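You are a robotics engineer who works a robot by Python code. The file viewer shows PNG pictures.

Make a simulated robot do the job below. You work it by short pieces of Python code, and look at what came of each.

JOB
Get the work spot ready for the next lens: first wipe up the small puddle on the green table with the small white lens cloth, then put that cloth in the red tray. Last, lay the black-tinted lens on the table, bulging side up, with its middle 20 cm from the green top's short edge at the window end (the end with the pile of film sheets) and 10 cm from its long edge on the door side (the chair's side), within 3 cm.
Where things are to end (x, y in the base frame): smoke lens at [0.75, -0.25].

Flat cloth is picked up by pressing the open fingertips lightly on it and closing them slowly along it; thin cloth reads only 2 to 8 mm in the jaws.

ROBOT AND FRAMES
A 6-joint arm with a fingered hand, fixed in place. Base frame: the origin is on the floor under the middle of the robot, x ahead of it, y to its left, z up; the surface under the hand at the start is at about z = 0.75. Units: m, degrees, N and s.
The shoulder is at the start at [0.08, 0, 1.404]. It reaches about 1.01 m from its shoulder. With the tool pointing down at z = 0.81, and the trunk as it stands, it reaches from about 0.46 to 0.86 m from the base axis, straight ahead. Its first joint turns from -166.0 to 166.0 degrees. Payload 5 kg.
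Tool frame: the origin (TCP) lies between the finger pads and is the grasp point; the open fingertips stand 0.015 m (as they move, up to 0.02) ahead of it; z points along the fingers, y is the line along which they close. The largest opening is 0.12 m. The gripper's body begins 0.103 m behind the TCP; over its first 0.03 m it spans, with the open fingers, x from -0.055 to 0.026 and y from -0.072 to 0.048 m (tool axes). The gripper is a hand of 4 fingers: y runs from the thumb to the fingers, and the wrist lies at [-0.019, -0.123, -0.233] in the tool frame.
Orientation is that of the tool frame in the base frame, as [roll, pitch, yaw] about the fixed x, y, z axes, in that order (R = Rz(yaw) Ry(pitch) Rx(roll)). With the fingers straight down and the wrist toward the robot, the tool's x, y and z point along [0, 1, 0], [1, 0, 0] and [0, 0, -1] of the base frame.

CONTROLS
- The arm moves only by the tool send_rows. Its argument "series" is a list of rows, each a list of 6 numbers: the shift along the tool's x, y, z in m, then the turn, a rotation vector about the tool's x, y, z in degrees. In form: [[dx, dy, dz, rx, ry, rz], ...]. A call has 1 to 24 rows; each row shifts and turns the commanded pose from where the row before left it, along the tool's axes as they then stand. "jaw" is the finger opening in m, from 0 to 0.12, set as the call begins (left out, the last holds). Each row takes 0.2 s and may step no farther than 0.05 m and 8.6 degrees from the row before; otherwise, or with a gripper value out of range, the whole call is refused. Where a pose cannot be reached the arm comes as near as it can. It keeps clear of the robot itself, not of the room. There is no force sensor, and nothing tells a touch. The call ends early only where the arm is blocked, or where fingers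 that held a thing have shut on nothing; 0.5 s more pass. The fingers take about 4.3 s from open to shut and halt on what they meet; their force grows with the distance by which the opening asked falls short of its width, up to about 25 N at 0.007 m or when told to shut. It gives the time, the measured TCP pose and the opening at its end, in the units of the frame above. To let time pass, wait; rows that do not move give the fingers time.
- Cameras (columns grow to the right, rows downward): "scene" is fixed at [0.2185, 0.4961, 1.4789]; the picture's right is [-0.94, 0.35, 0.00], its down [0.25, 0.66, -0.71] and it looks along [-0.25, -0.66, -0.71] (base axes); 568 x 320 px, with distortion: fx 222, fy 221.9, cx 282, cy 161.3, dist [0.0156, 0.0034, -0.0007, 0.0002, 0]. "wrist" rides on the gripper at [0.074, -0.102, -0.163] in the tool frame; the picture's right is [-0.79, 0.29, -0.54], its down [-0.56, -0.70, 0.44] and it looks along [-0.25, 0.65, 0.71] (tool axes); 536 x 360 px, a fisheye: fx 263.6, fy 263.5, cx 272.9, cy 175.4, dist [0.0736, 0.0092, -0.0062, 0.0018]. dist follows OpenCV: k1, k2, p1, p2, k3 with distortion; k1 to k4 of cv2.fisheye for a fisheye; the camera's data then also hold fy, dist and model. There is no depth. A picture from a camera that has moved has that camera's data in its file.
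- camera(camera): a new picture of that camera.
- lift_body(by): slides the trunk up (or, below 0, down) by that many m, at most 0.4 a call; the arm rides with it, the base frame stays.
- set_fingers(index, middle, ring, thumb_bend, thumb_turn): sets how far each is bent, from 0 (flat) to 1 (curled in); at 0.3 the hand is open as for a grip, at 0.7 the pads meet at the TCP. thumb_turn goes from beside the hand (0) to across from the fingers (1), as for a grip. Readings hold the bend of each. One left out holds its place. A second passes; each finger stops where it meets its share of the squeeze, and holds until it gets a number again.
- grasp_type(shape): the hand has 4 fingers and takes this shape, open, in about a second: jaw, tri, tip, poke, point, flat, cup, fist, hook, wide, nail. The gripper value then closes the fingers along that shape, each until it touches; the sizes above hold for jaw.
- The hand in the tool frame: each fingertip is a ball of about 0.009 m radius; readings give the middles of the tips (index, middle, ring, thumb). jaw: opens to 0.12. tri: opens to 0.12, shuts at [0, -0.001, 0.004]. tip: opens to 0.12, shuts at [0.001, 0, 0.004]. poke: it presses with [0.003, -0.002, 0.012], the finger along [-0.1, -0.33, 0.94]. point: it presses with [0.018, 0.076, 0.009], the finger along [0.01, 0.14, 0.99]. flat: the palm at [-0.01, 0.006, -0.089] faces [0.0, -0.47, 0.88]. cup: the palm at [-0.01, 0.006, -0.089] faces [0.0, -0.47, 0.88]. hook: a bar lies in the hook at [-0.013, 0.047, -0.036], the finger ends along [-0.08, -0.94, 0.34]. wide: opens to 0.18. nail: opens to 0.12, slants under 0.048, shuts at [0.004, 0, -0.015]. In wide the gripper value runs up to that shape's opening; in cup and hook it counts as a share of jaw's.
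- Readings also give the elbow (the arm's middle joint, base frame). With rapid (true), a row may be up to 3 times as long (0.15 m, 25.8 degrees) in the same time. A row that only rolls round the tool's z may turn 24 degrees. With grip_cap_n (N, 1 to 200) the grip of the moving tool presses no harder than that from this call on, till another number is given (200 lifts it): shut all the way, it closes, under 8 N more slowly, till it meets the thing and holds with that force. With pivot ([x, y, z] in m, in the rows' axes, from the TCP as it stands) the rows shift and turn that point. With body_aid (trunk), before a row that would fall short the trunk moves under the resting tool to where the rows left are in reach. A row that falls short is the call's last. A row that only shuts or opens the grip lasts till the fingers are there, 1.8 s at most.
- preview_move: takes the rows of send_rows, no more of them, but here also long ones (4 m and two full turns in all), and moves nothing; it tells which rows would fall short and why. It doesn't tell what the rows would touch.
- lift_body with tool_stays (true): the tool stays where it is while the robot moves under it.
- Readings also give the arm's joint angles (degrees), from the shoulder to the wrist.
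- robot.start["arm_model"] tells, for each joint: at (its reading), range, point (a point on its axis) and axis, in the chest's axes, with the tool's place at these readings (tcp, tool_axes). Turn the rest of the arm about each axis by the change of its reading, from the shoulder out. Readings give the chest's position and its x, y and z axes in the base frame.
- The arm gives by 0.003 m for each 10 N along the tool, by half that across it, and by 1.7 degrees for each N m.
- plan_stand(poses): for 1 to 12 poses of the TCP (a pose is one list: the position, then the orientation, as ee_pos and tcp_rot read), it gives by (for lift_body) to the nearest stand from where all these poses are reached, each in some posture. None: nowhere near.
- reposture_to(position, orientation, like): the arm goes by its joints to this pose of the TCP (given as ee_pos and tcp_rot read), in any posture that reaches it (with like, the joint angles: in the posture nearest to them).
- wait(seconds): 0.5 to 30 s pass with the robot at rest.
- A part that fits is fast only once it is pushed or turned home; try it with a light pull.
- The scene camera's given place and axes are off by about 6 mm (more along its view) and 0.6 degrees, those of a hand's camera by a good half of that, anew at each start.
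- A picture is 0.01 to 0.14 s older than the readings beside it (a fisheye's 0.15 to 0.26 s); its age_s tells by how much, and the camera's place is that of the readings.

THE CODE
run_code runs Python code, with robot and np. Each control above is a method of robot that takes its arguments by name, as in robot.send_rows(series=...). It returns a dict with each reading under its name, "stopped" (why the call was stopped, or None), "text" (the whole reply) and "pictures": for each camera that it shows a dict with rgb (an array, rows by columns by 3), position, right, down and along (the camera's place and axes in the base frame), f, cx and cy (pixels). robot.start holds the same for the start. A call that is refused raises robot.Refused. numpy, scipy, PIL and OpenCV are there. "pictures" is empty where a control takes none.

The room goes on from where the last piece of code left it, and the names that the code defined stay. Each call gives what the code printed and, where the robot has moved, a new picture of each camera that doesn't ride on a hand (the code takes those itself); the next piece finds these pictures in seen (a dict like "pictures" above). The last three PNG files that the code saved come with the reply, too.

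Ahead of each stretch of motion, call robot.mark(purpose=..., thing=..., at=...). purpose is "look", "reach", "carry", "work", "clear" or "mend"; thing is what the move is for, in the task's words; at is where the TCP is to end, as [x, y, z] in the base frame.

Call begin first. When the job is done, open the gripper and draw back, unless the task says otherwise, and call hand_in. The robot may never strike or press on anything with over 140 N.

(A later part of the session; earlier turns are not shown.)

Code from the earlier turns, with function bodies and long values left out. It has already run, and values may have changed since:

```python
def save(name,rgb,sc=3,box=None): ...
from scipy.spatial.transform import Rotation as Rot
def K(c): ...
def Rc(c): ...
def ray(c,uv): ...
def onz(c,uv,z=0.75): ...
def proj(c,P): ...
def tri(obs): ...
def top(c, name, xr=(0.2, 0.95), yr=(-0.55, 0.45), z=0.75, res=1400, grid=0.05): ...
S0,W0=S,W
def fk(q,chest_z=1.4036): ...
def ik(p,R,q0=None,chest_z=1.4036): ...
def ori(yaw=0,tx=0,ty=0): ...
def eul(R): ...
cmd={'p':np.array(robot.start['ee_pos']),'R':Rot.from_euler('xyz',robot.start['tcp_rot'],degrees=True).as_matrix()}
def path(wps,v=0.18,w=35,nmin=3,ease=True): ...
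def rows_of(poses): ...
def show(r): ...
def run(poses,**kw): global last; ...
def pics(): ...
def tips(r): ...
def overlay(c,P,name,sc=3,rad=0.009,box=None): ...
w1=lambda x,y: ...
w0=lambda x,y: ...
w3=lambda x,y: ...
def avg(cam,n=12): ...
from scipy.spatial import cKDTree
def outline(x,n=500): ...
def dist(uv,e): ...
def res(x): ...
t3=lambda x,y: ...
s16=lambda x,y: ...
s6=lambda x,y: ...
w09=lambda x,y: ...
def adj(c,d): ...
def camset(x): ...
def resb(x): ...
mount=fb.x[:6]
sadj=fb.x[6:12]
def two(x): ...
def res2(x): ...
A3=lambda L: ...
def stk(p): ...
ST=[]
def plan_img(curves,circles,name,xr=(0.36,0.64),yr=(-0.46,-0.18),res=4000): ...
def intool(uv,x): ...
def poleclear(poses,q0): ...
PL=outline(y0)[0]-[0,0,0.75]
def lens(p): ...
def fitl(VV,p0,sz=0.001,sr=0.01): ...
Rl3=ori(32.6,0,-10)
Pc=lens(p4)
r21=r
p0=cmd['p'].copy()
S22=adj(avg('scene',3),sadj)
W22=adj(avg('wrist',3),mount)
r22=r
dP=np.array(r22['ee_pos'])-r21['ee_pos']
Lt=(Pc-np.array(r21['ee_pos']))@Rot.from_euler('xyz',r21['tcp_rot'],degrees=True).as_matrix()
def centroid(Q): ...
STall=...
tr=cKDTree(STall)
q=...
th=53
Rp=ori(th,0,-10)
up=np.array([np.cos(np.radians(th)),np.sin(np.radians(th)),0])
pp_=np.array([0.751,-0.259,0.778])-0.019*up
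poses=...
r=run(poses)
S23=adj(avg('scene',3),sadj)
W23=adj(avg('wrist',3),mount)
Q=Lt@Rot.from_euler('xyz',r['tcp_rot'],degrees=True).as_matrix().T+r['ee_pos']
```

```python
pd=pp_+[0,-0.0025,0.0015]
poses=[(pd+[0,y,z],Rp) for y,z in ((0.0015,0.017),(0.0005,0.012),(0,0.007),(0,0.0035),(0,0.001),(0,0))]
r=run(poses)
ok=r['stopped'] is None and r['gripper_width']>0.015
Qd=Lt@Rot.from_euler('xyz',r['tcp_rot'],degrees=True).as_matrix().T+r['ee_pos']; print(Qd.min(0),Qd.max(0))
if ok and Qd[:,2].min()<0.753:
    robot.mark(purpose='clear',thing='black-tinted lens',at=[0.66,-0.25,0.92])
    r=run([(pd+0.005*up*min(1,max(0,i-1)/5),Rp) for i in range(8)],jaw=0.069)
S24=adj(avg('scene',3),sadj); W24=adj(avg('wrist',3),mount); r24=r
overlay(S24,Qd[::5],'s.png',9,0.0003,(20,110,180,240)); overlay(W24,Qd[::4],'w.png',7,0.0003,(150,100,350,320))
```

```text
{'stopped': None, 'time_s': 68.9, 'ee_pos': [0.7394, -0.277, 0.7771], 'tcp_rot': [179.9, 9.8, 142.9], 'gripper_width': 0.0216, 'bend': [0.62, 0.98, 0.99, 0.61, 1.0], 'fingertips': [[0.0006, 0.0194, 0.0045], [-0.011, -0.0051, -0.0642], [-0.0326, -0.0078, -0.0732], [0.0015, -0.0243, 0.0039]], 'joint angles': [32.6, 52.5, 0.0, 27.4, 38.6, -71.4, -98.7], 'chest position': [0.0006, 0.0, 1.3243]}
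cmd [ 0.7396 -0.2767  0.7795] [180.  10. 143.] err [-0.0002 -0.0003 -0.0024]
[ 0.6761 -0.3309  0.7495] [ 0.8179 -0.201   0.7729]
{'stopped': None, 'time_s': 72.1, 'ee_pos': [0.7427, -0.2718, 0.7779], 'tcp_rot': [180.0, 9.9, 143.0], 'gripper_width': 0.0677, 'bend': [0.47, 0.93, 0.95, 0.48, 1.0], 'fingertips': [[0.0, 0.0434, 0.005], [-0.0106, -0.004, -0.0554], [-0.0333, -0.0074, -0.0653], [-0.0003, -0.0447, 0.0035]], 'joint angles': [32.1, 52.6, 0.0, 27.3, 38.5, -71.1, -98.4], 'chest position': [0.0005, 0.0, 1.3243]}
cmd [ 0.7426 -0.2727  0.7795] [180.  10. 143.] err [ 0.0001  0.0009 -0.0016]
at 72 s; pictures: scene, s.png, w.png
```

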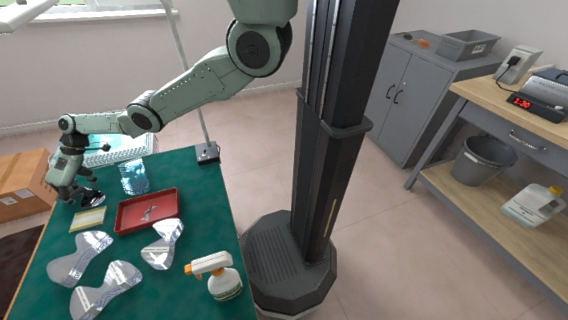

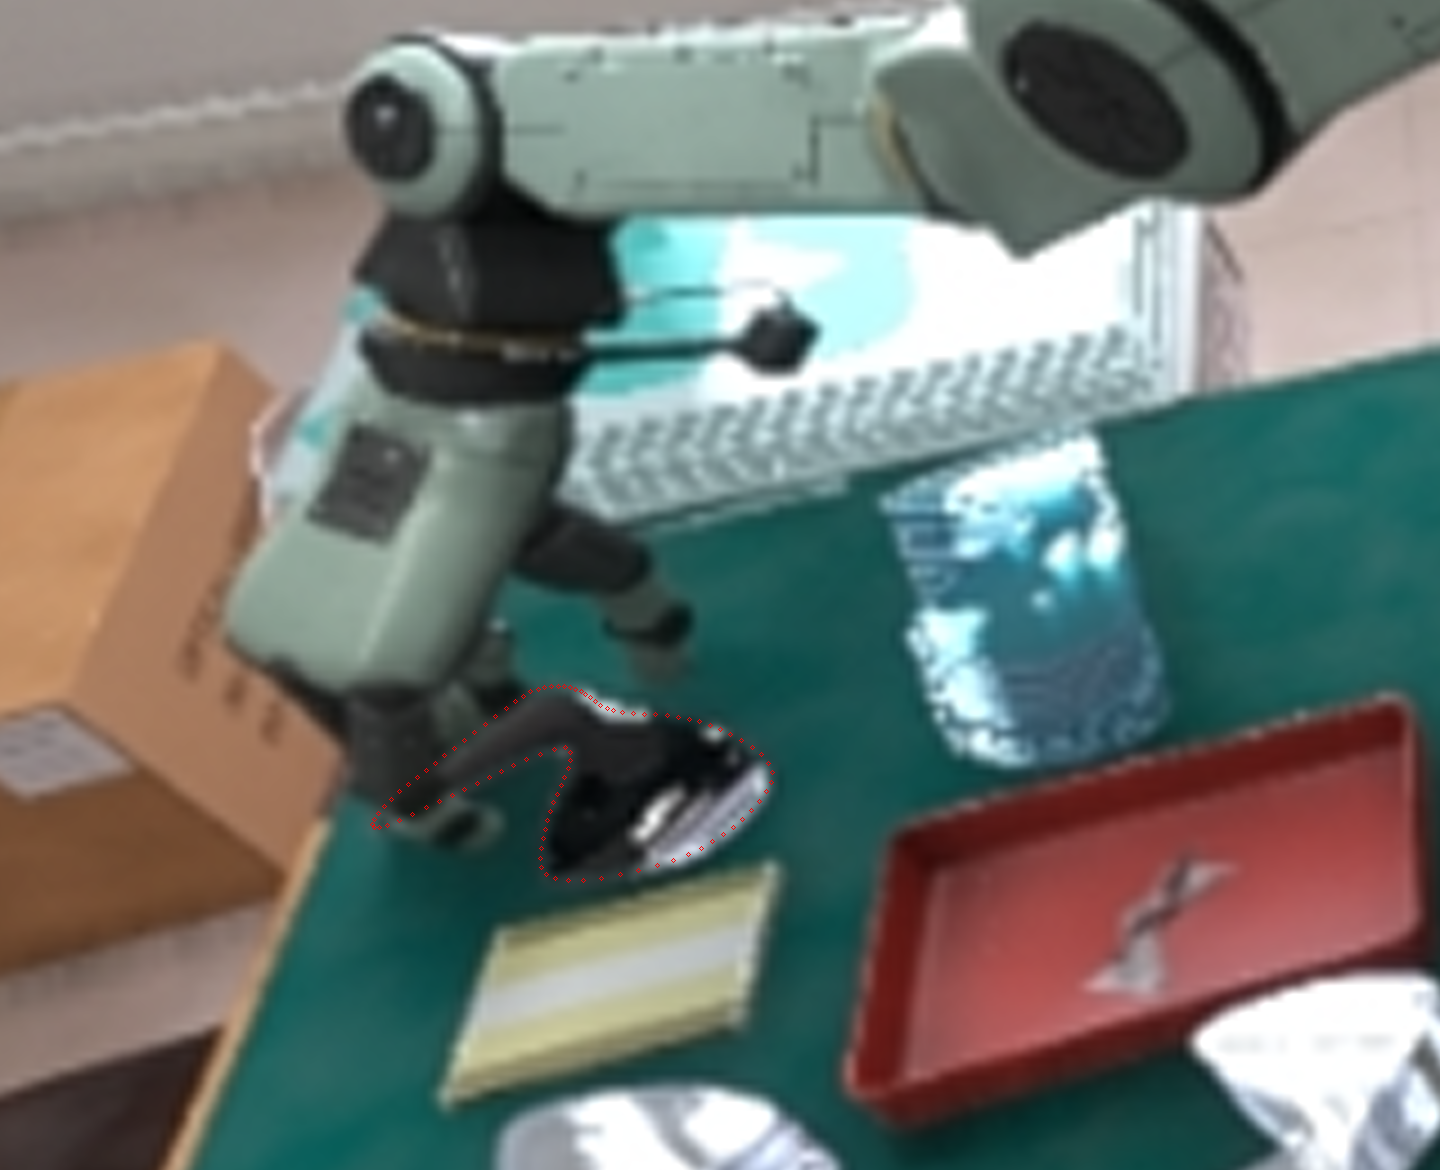

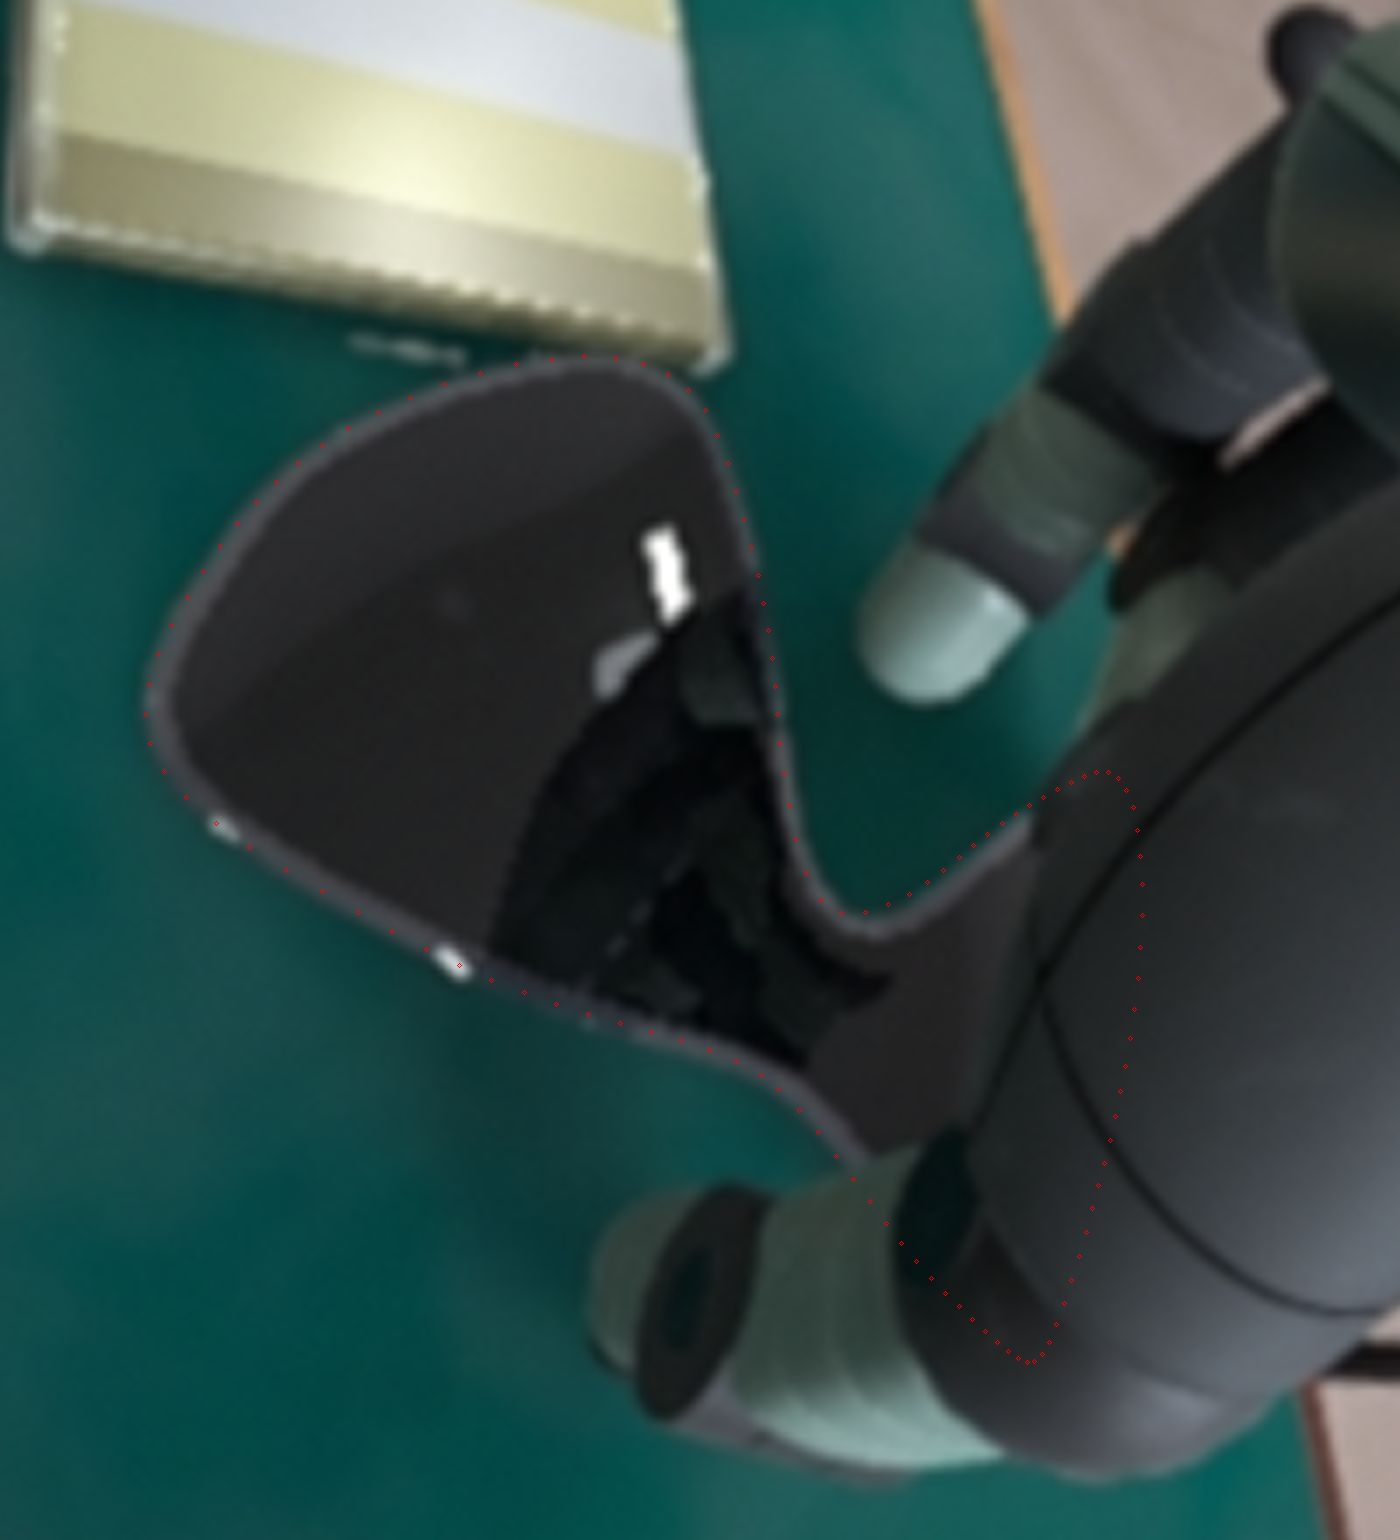

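```python
robot.mark(purpose='clear',thing='black-tinted lens',at=[0.66,-0.27,0.92])
p0=cmd['p'].copy()
poses=path([(p0+[0,0,0.05],Rp),((0.66,-0.27,0.92),ori(40,0,-6))],v=0.12)
print(robot.preview_move(series=rows_of(poses))['text'])
r=run(poses)
S25=adj(avg('scene',6),sadj); W25=adj(avg('wrist',6),mount)
print('centroid',centroid(Qd),'box middle',Qd[0,:2]+0.0325*up[:2])
overlay(W25,Qd[::4],'w.png',3,0.0003); top(W25,'t.png',(0.62,0.88),(-0.48,-0.08),z=0.75,res=3600,grid=0.05)
save('s.png',np.hstack([S0['rgb'][100:320,0:260],S25['rgb'][100:320,0:260]]),3)
```

```text
every row is in reach
fingertips at the last pose, as now bent (base frame): [[0.694, -0.243, 0.914], [0.661, -0.277, 0.975], [0.671, -0.295, 0.987], [0.626, -0.3, 0.916]]
{'stopped': None, 'time_s': 74.6, 'ee_pos': [0.6595, -0.2706, 0.9182], 'tcp_rot': [-179.9, 6.0, 129.9], 'gripper_width': 0.0677, 'bend': [0.47, 0.93, 0.95, 0.48, 1.0], 'fingertips': [[0.0, 0.0434, 0.005], [-0.0106, -0.004, -0.0554], [-0.0333, -0.0074, -0.0653], [-0.0003, -0.0447, 0.0035]], 'joint angles': [35.6, 37.1, 0.0, 81.5, 34.8, -100.2, -65.5], 'chest position': [0.0004, 0.0001, 1.3244]}
cmd [ 0.66 -0.27  0.92] [180.   6. 130.] err [-0.0005 -0.0006 -0.0018]
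centroid [ 0.7482 -0.267 ] box middle [ 0.7517 -0.2623]
at 75 s; pictures: scene, w.png, t.png, s.png
```

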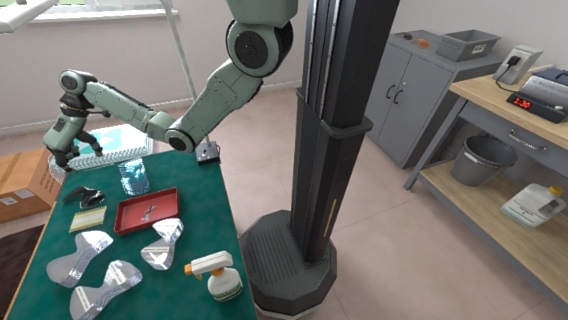

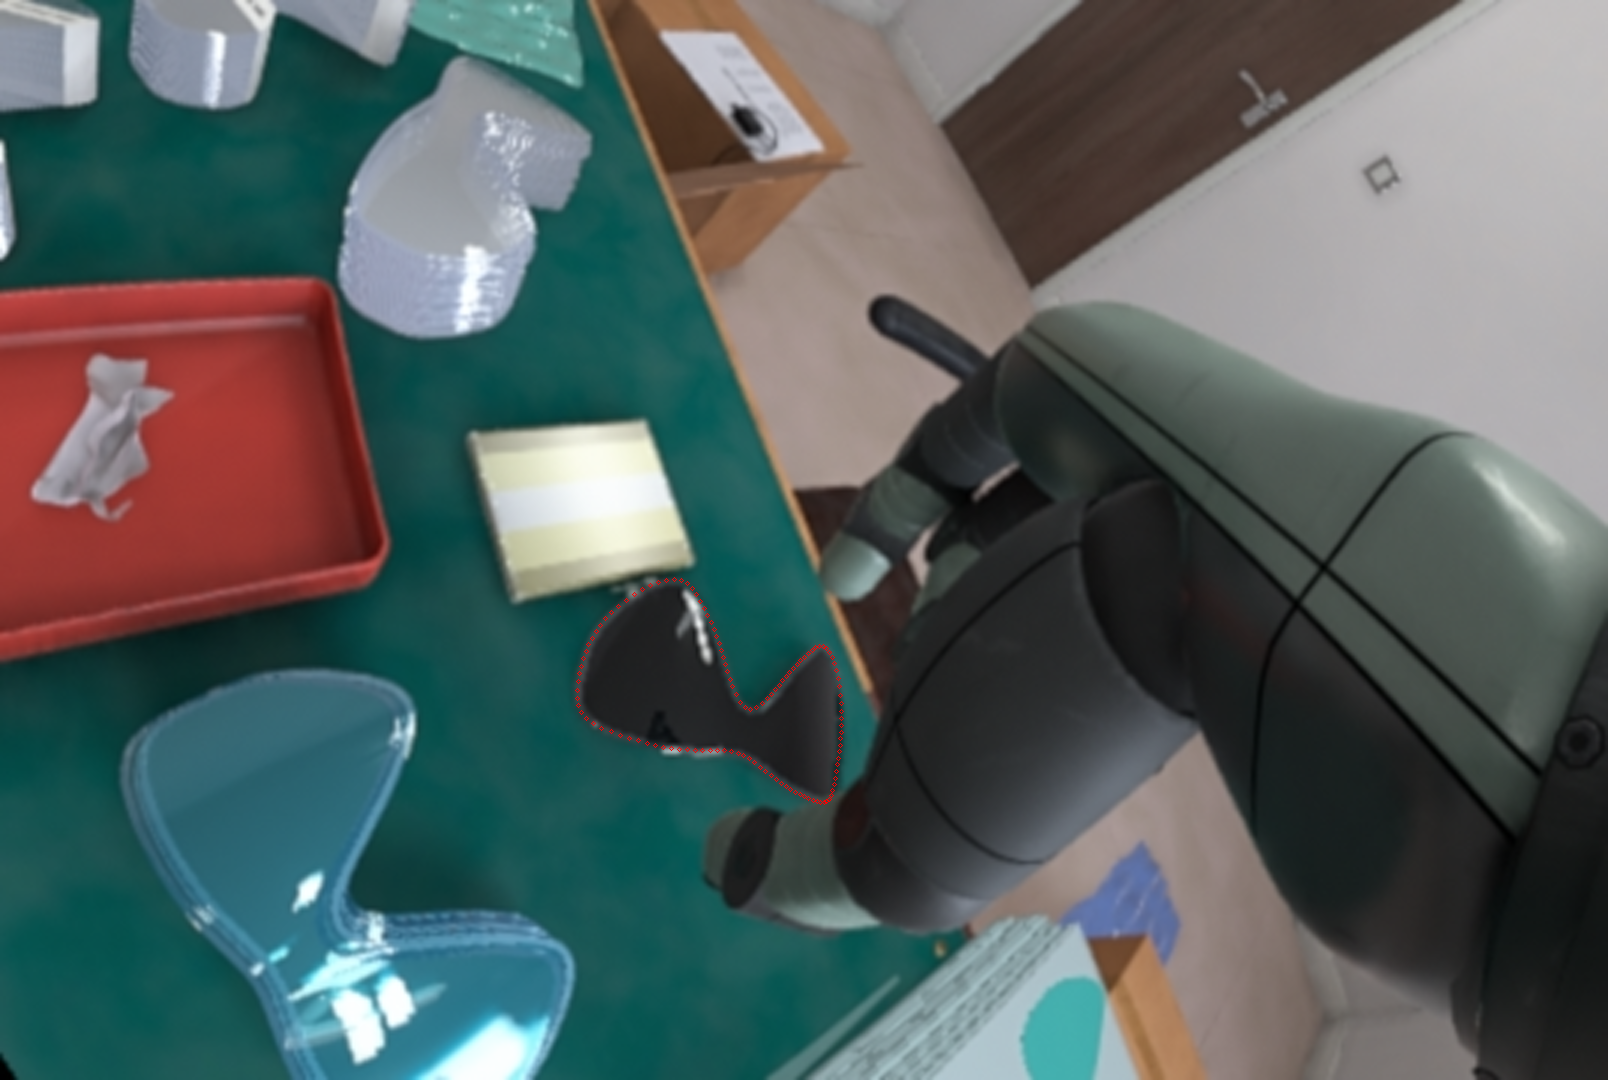

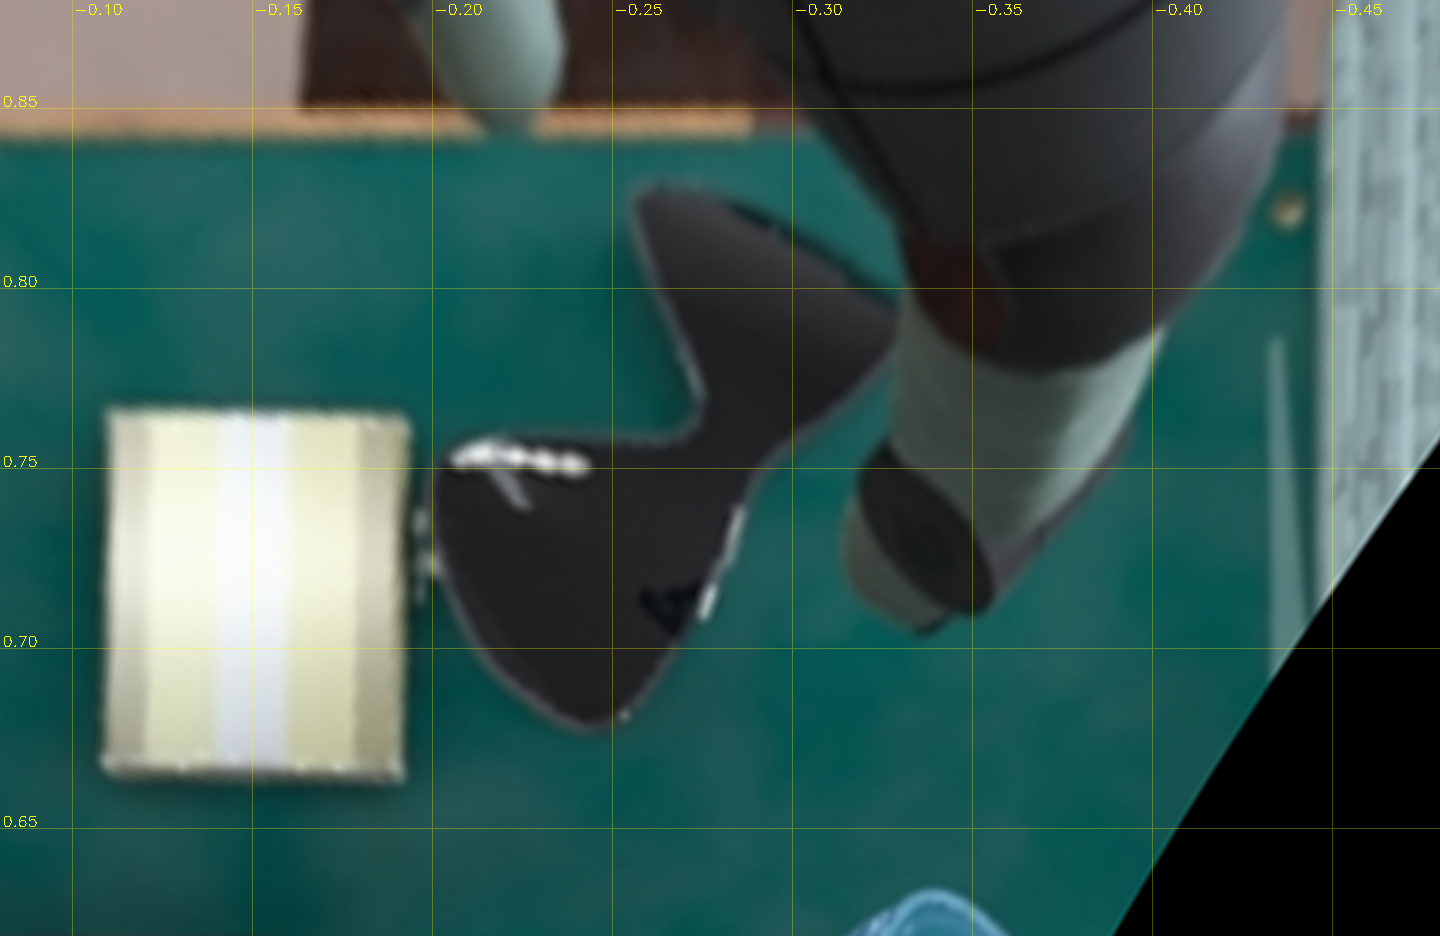

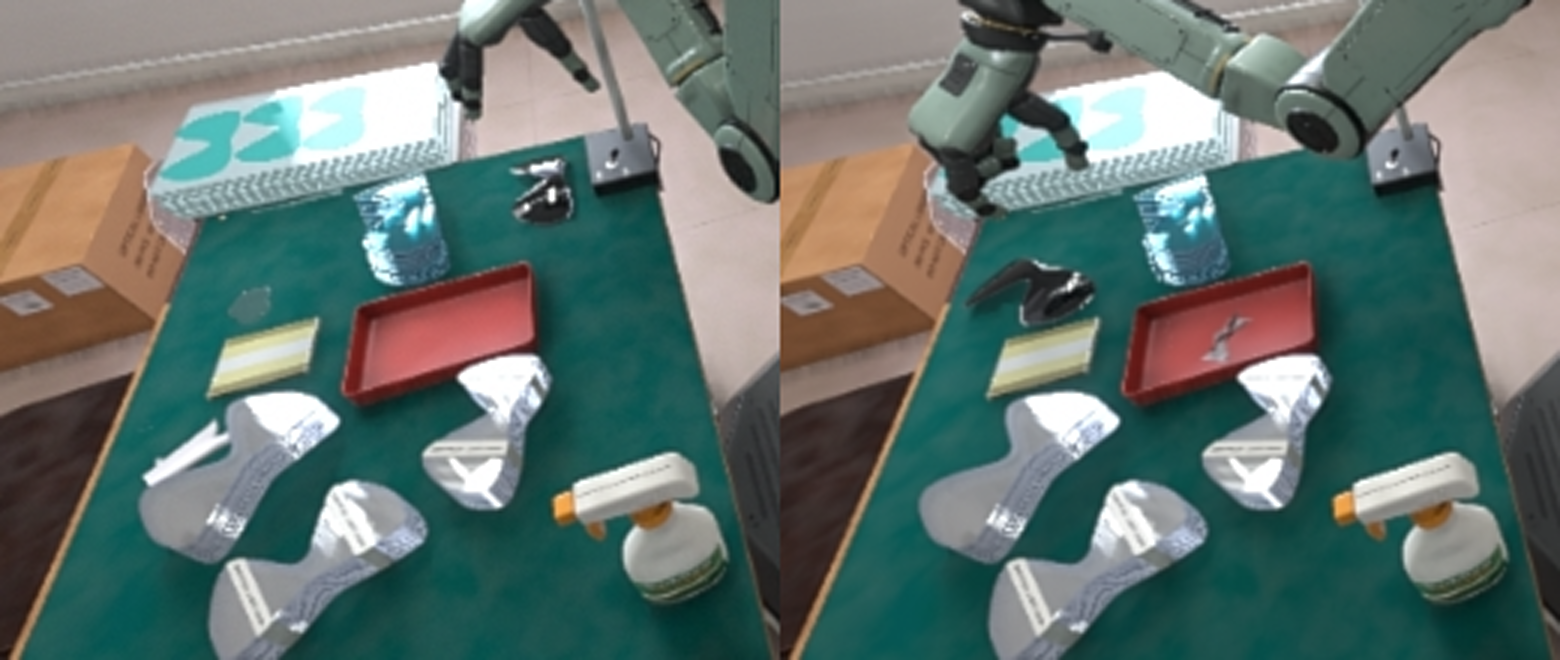

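Request:
hand_in()

```text
Handed in.
```

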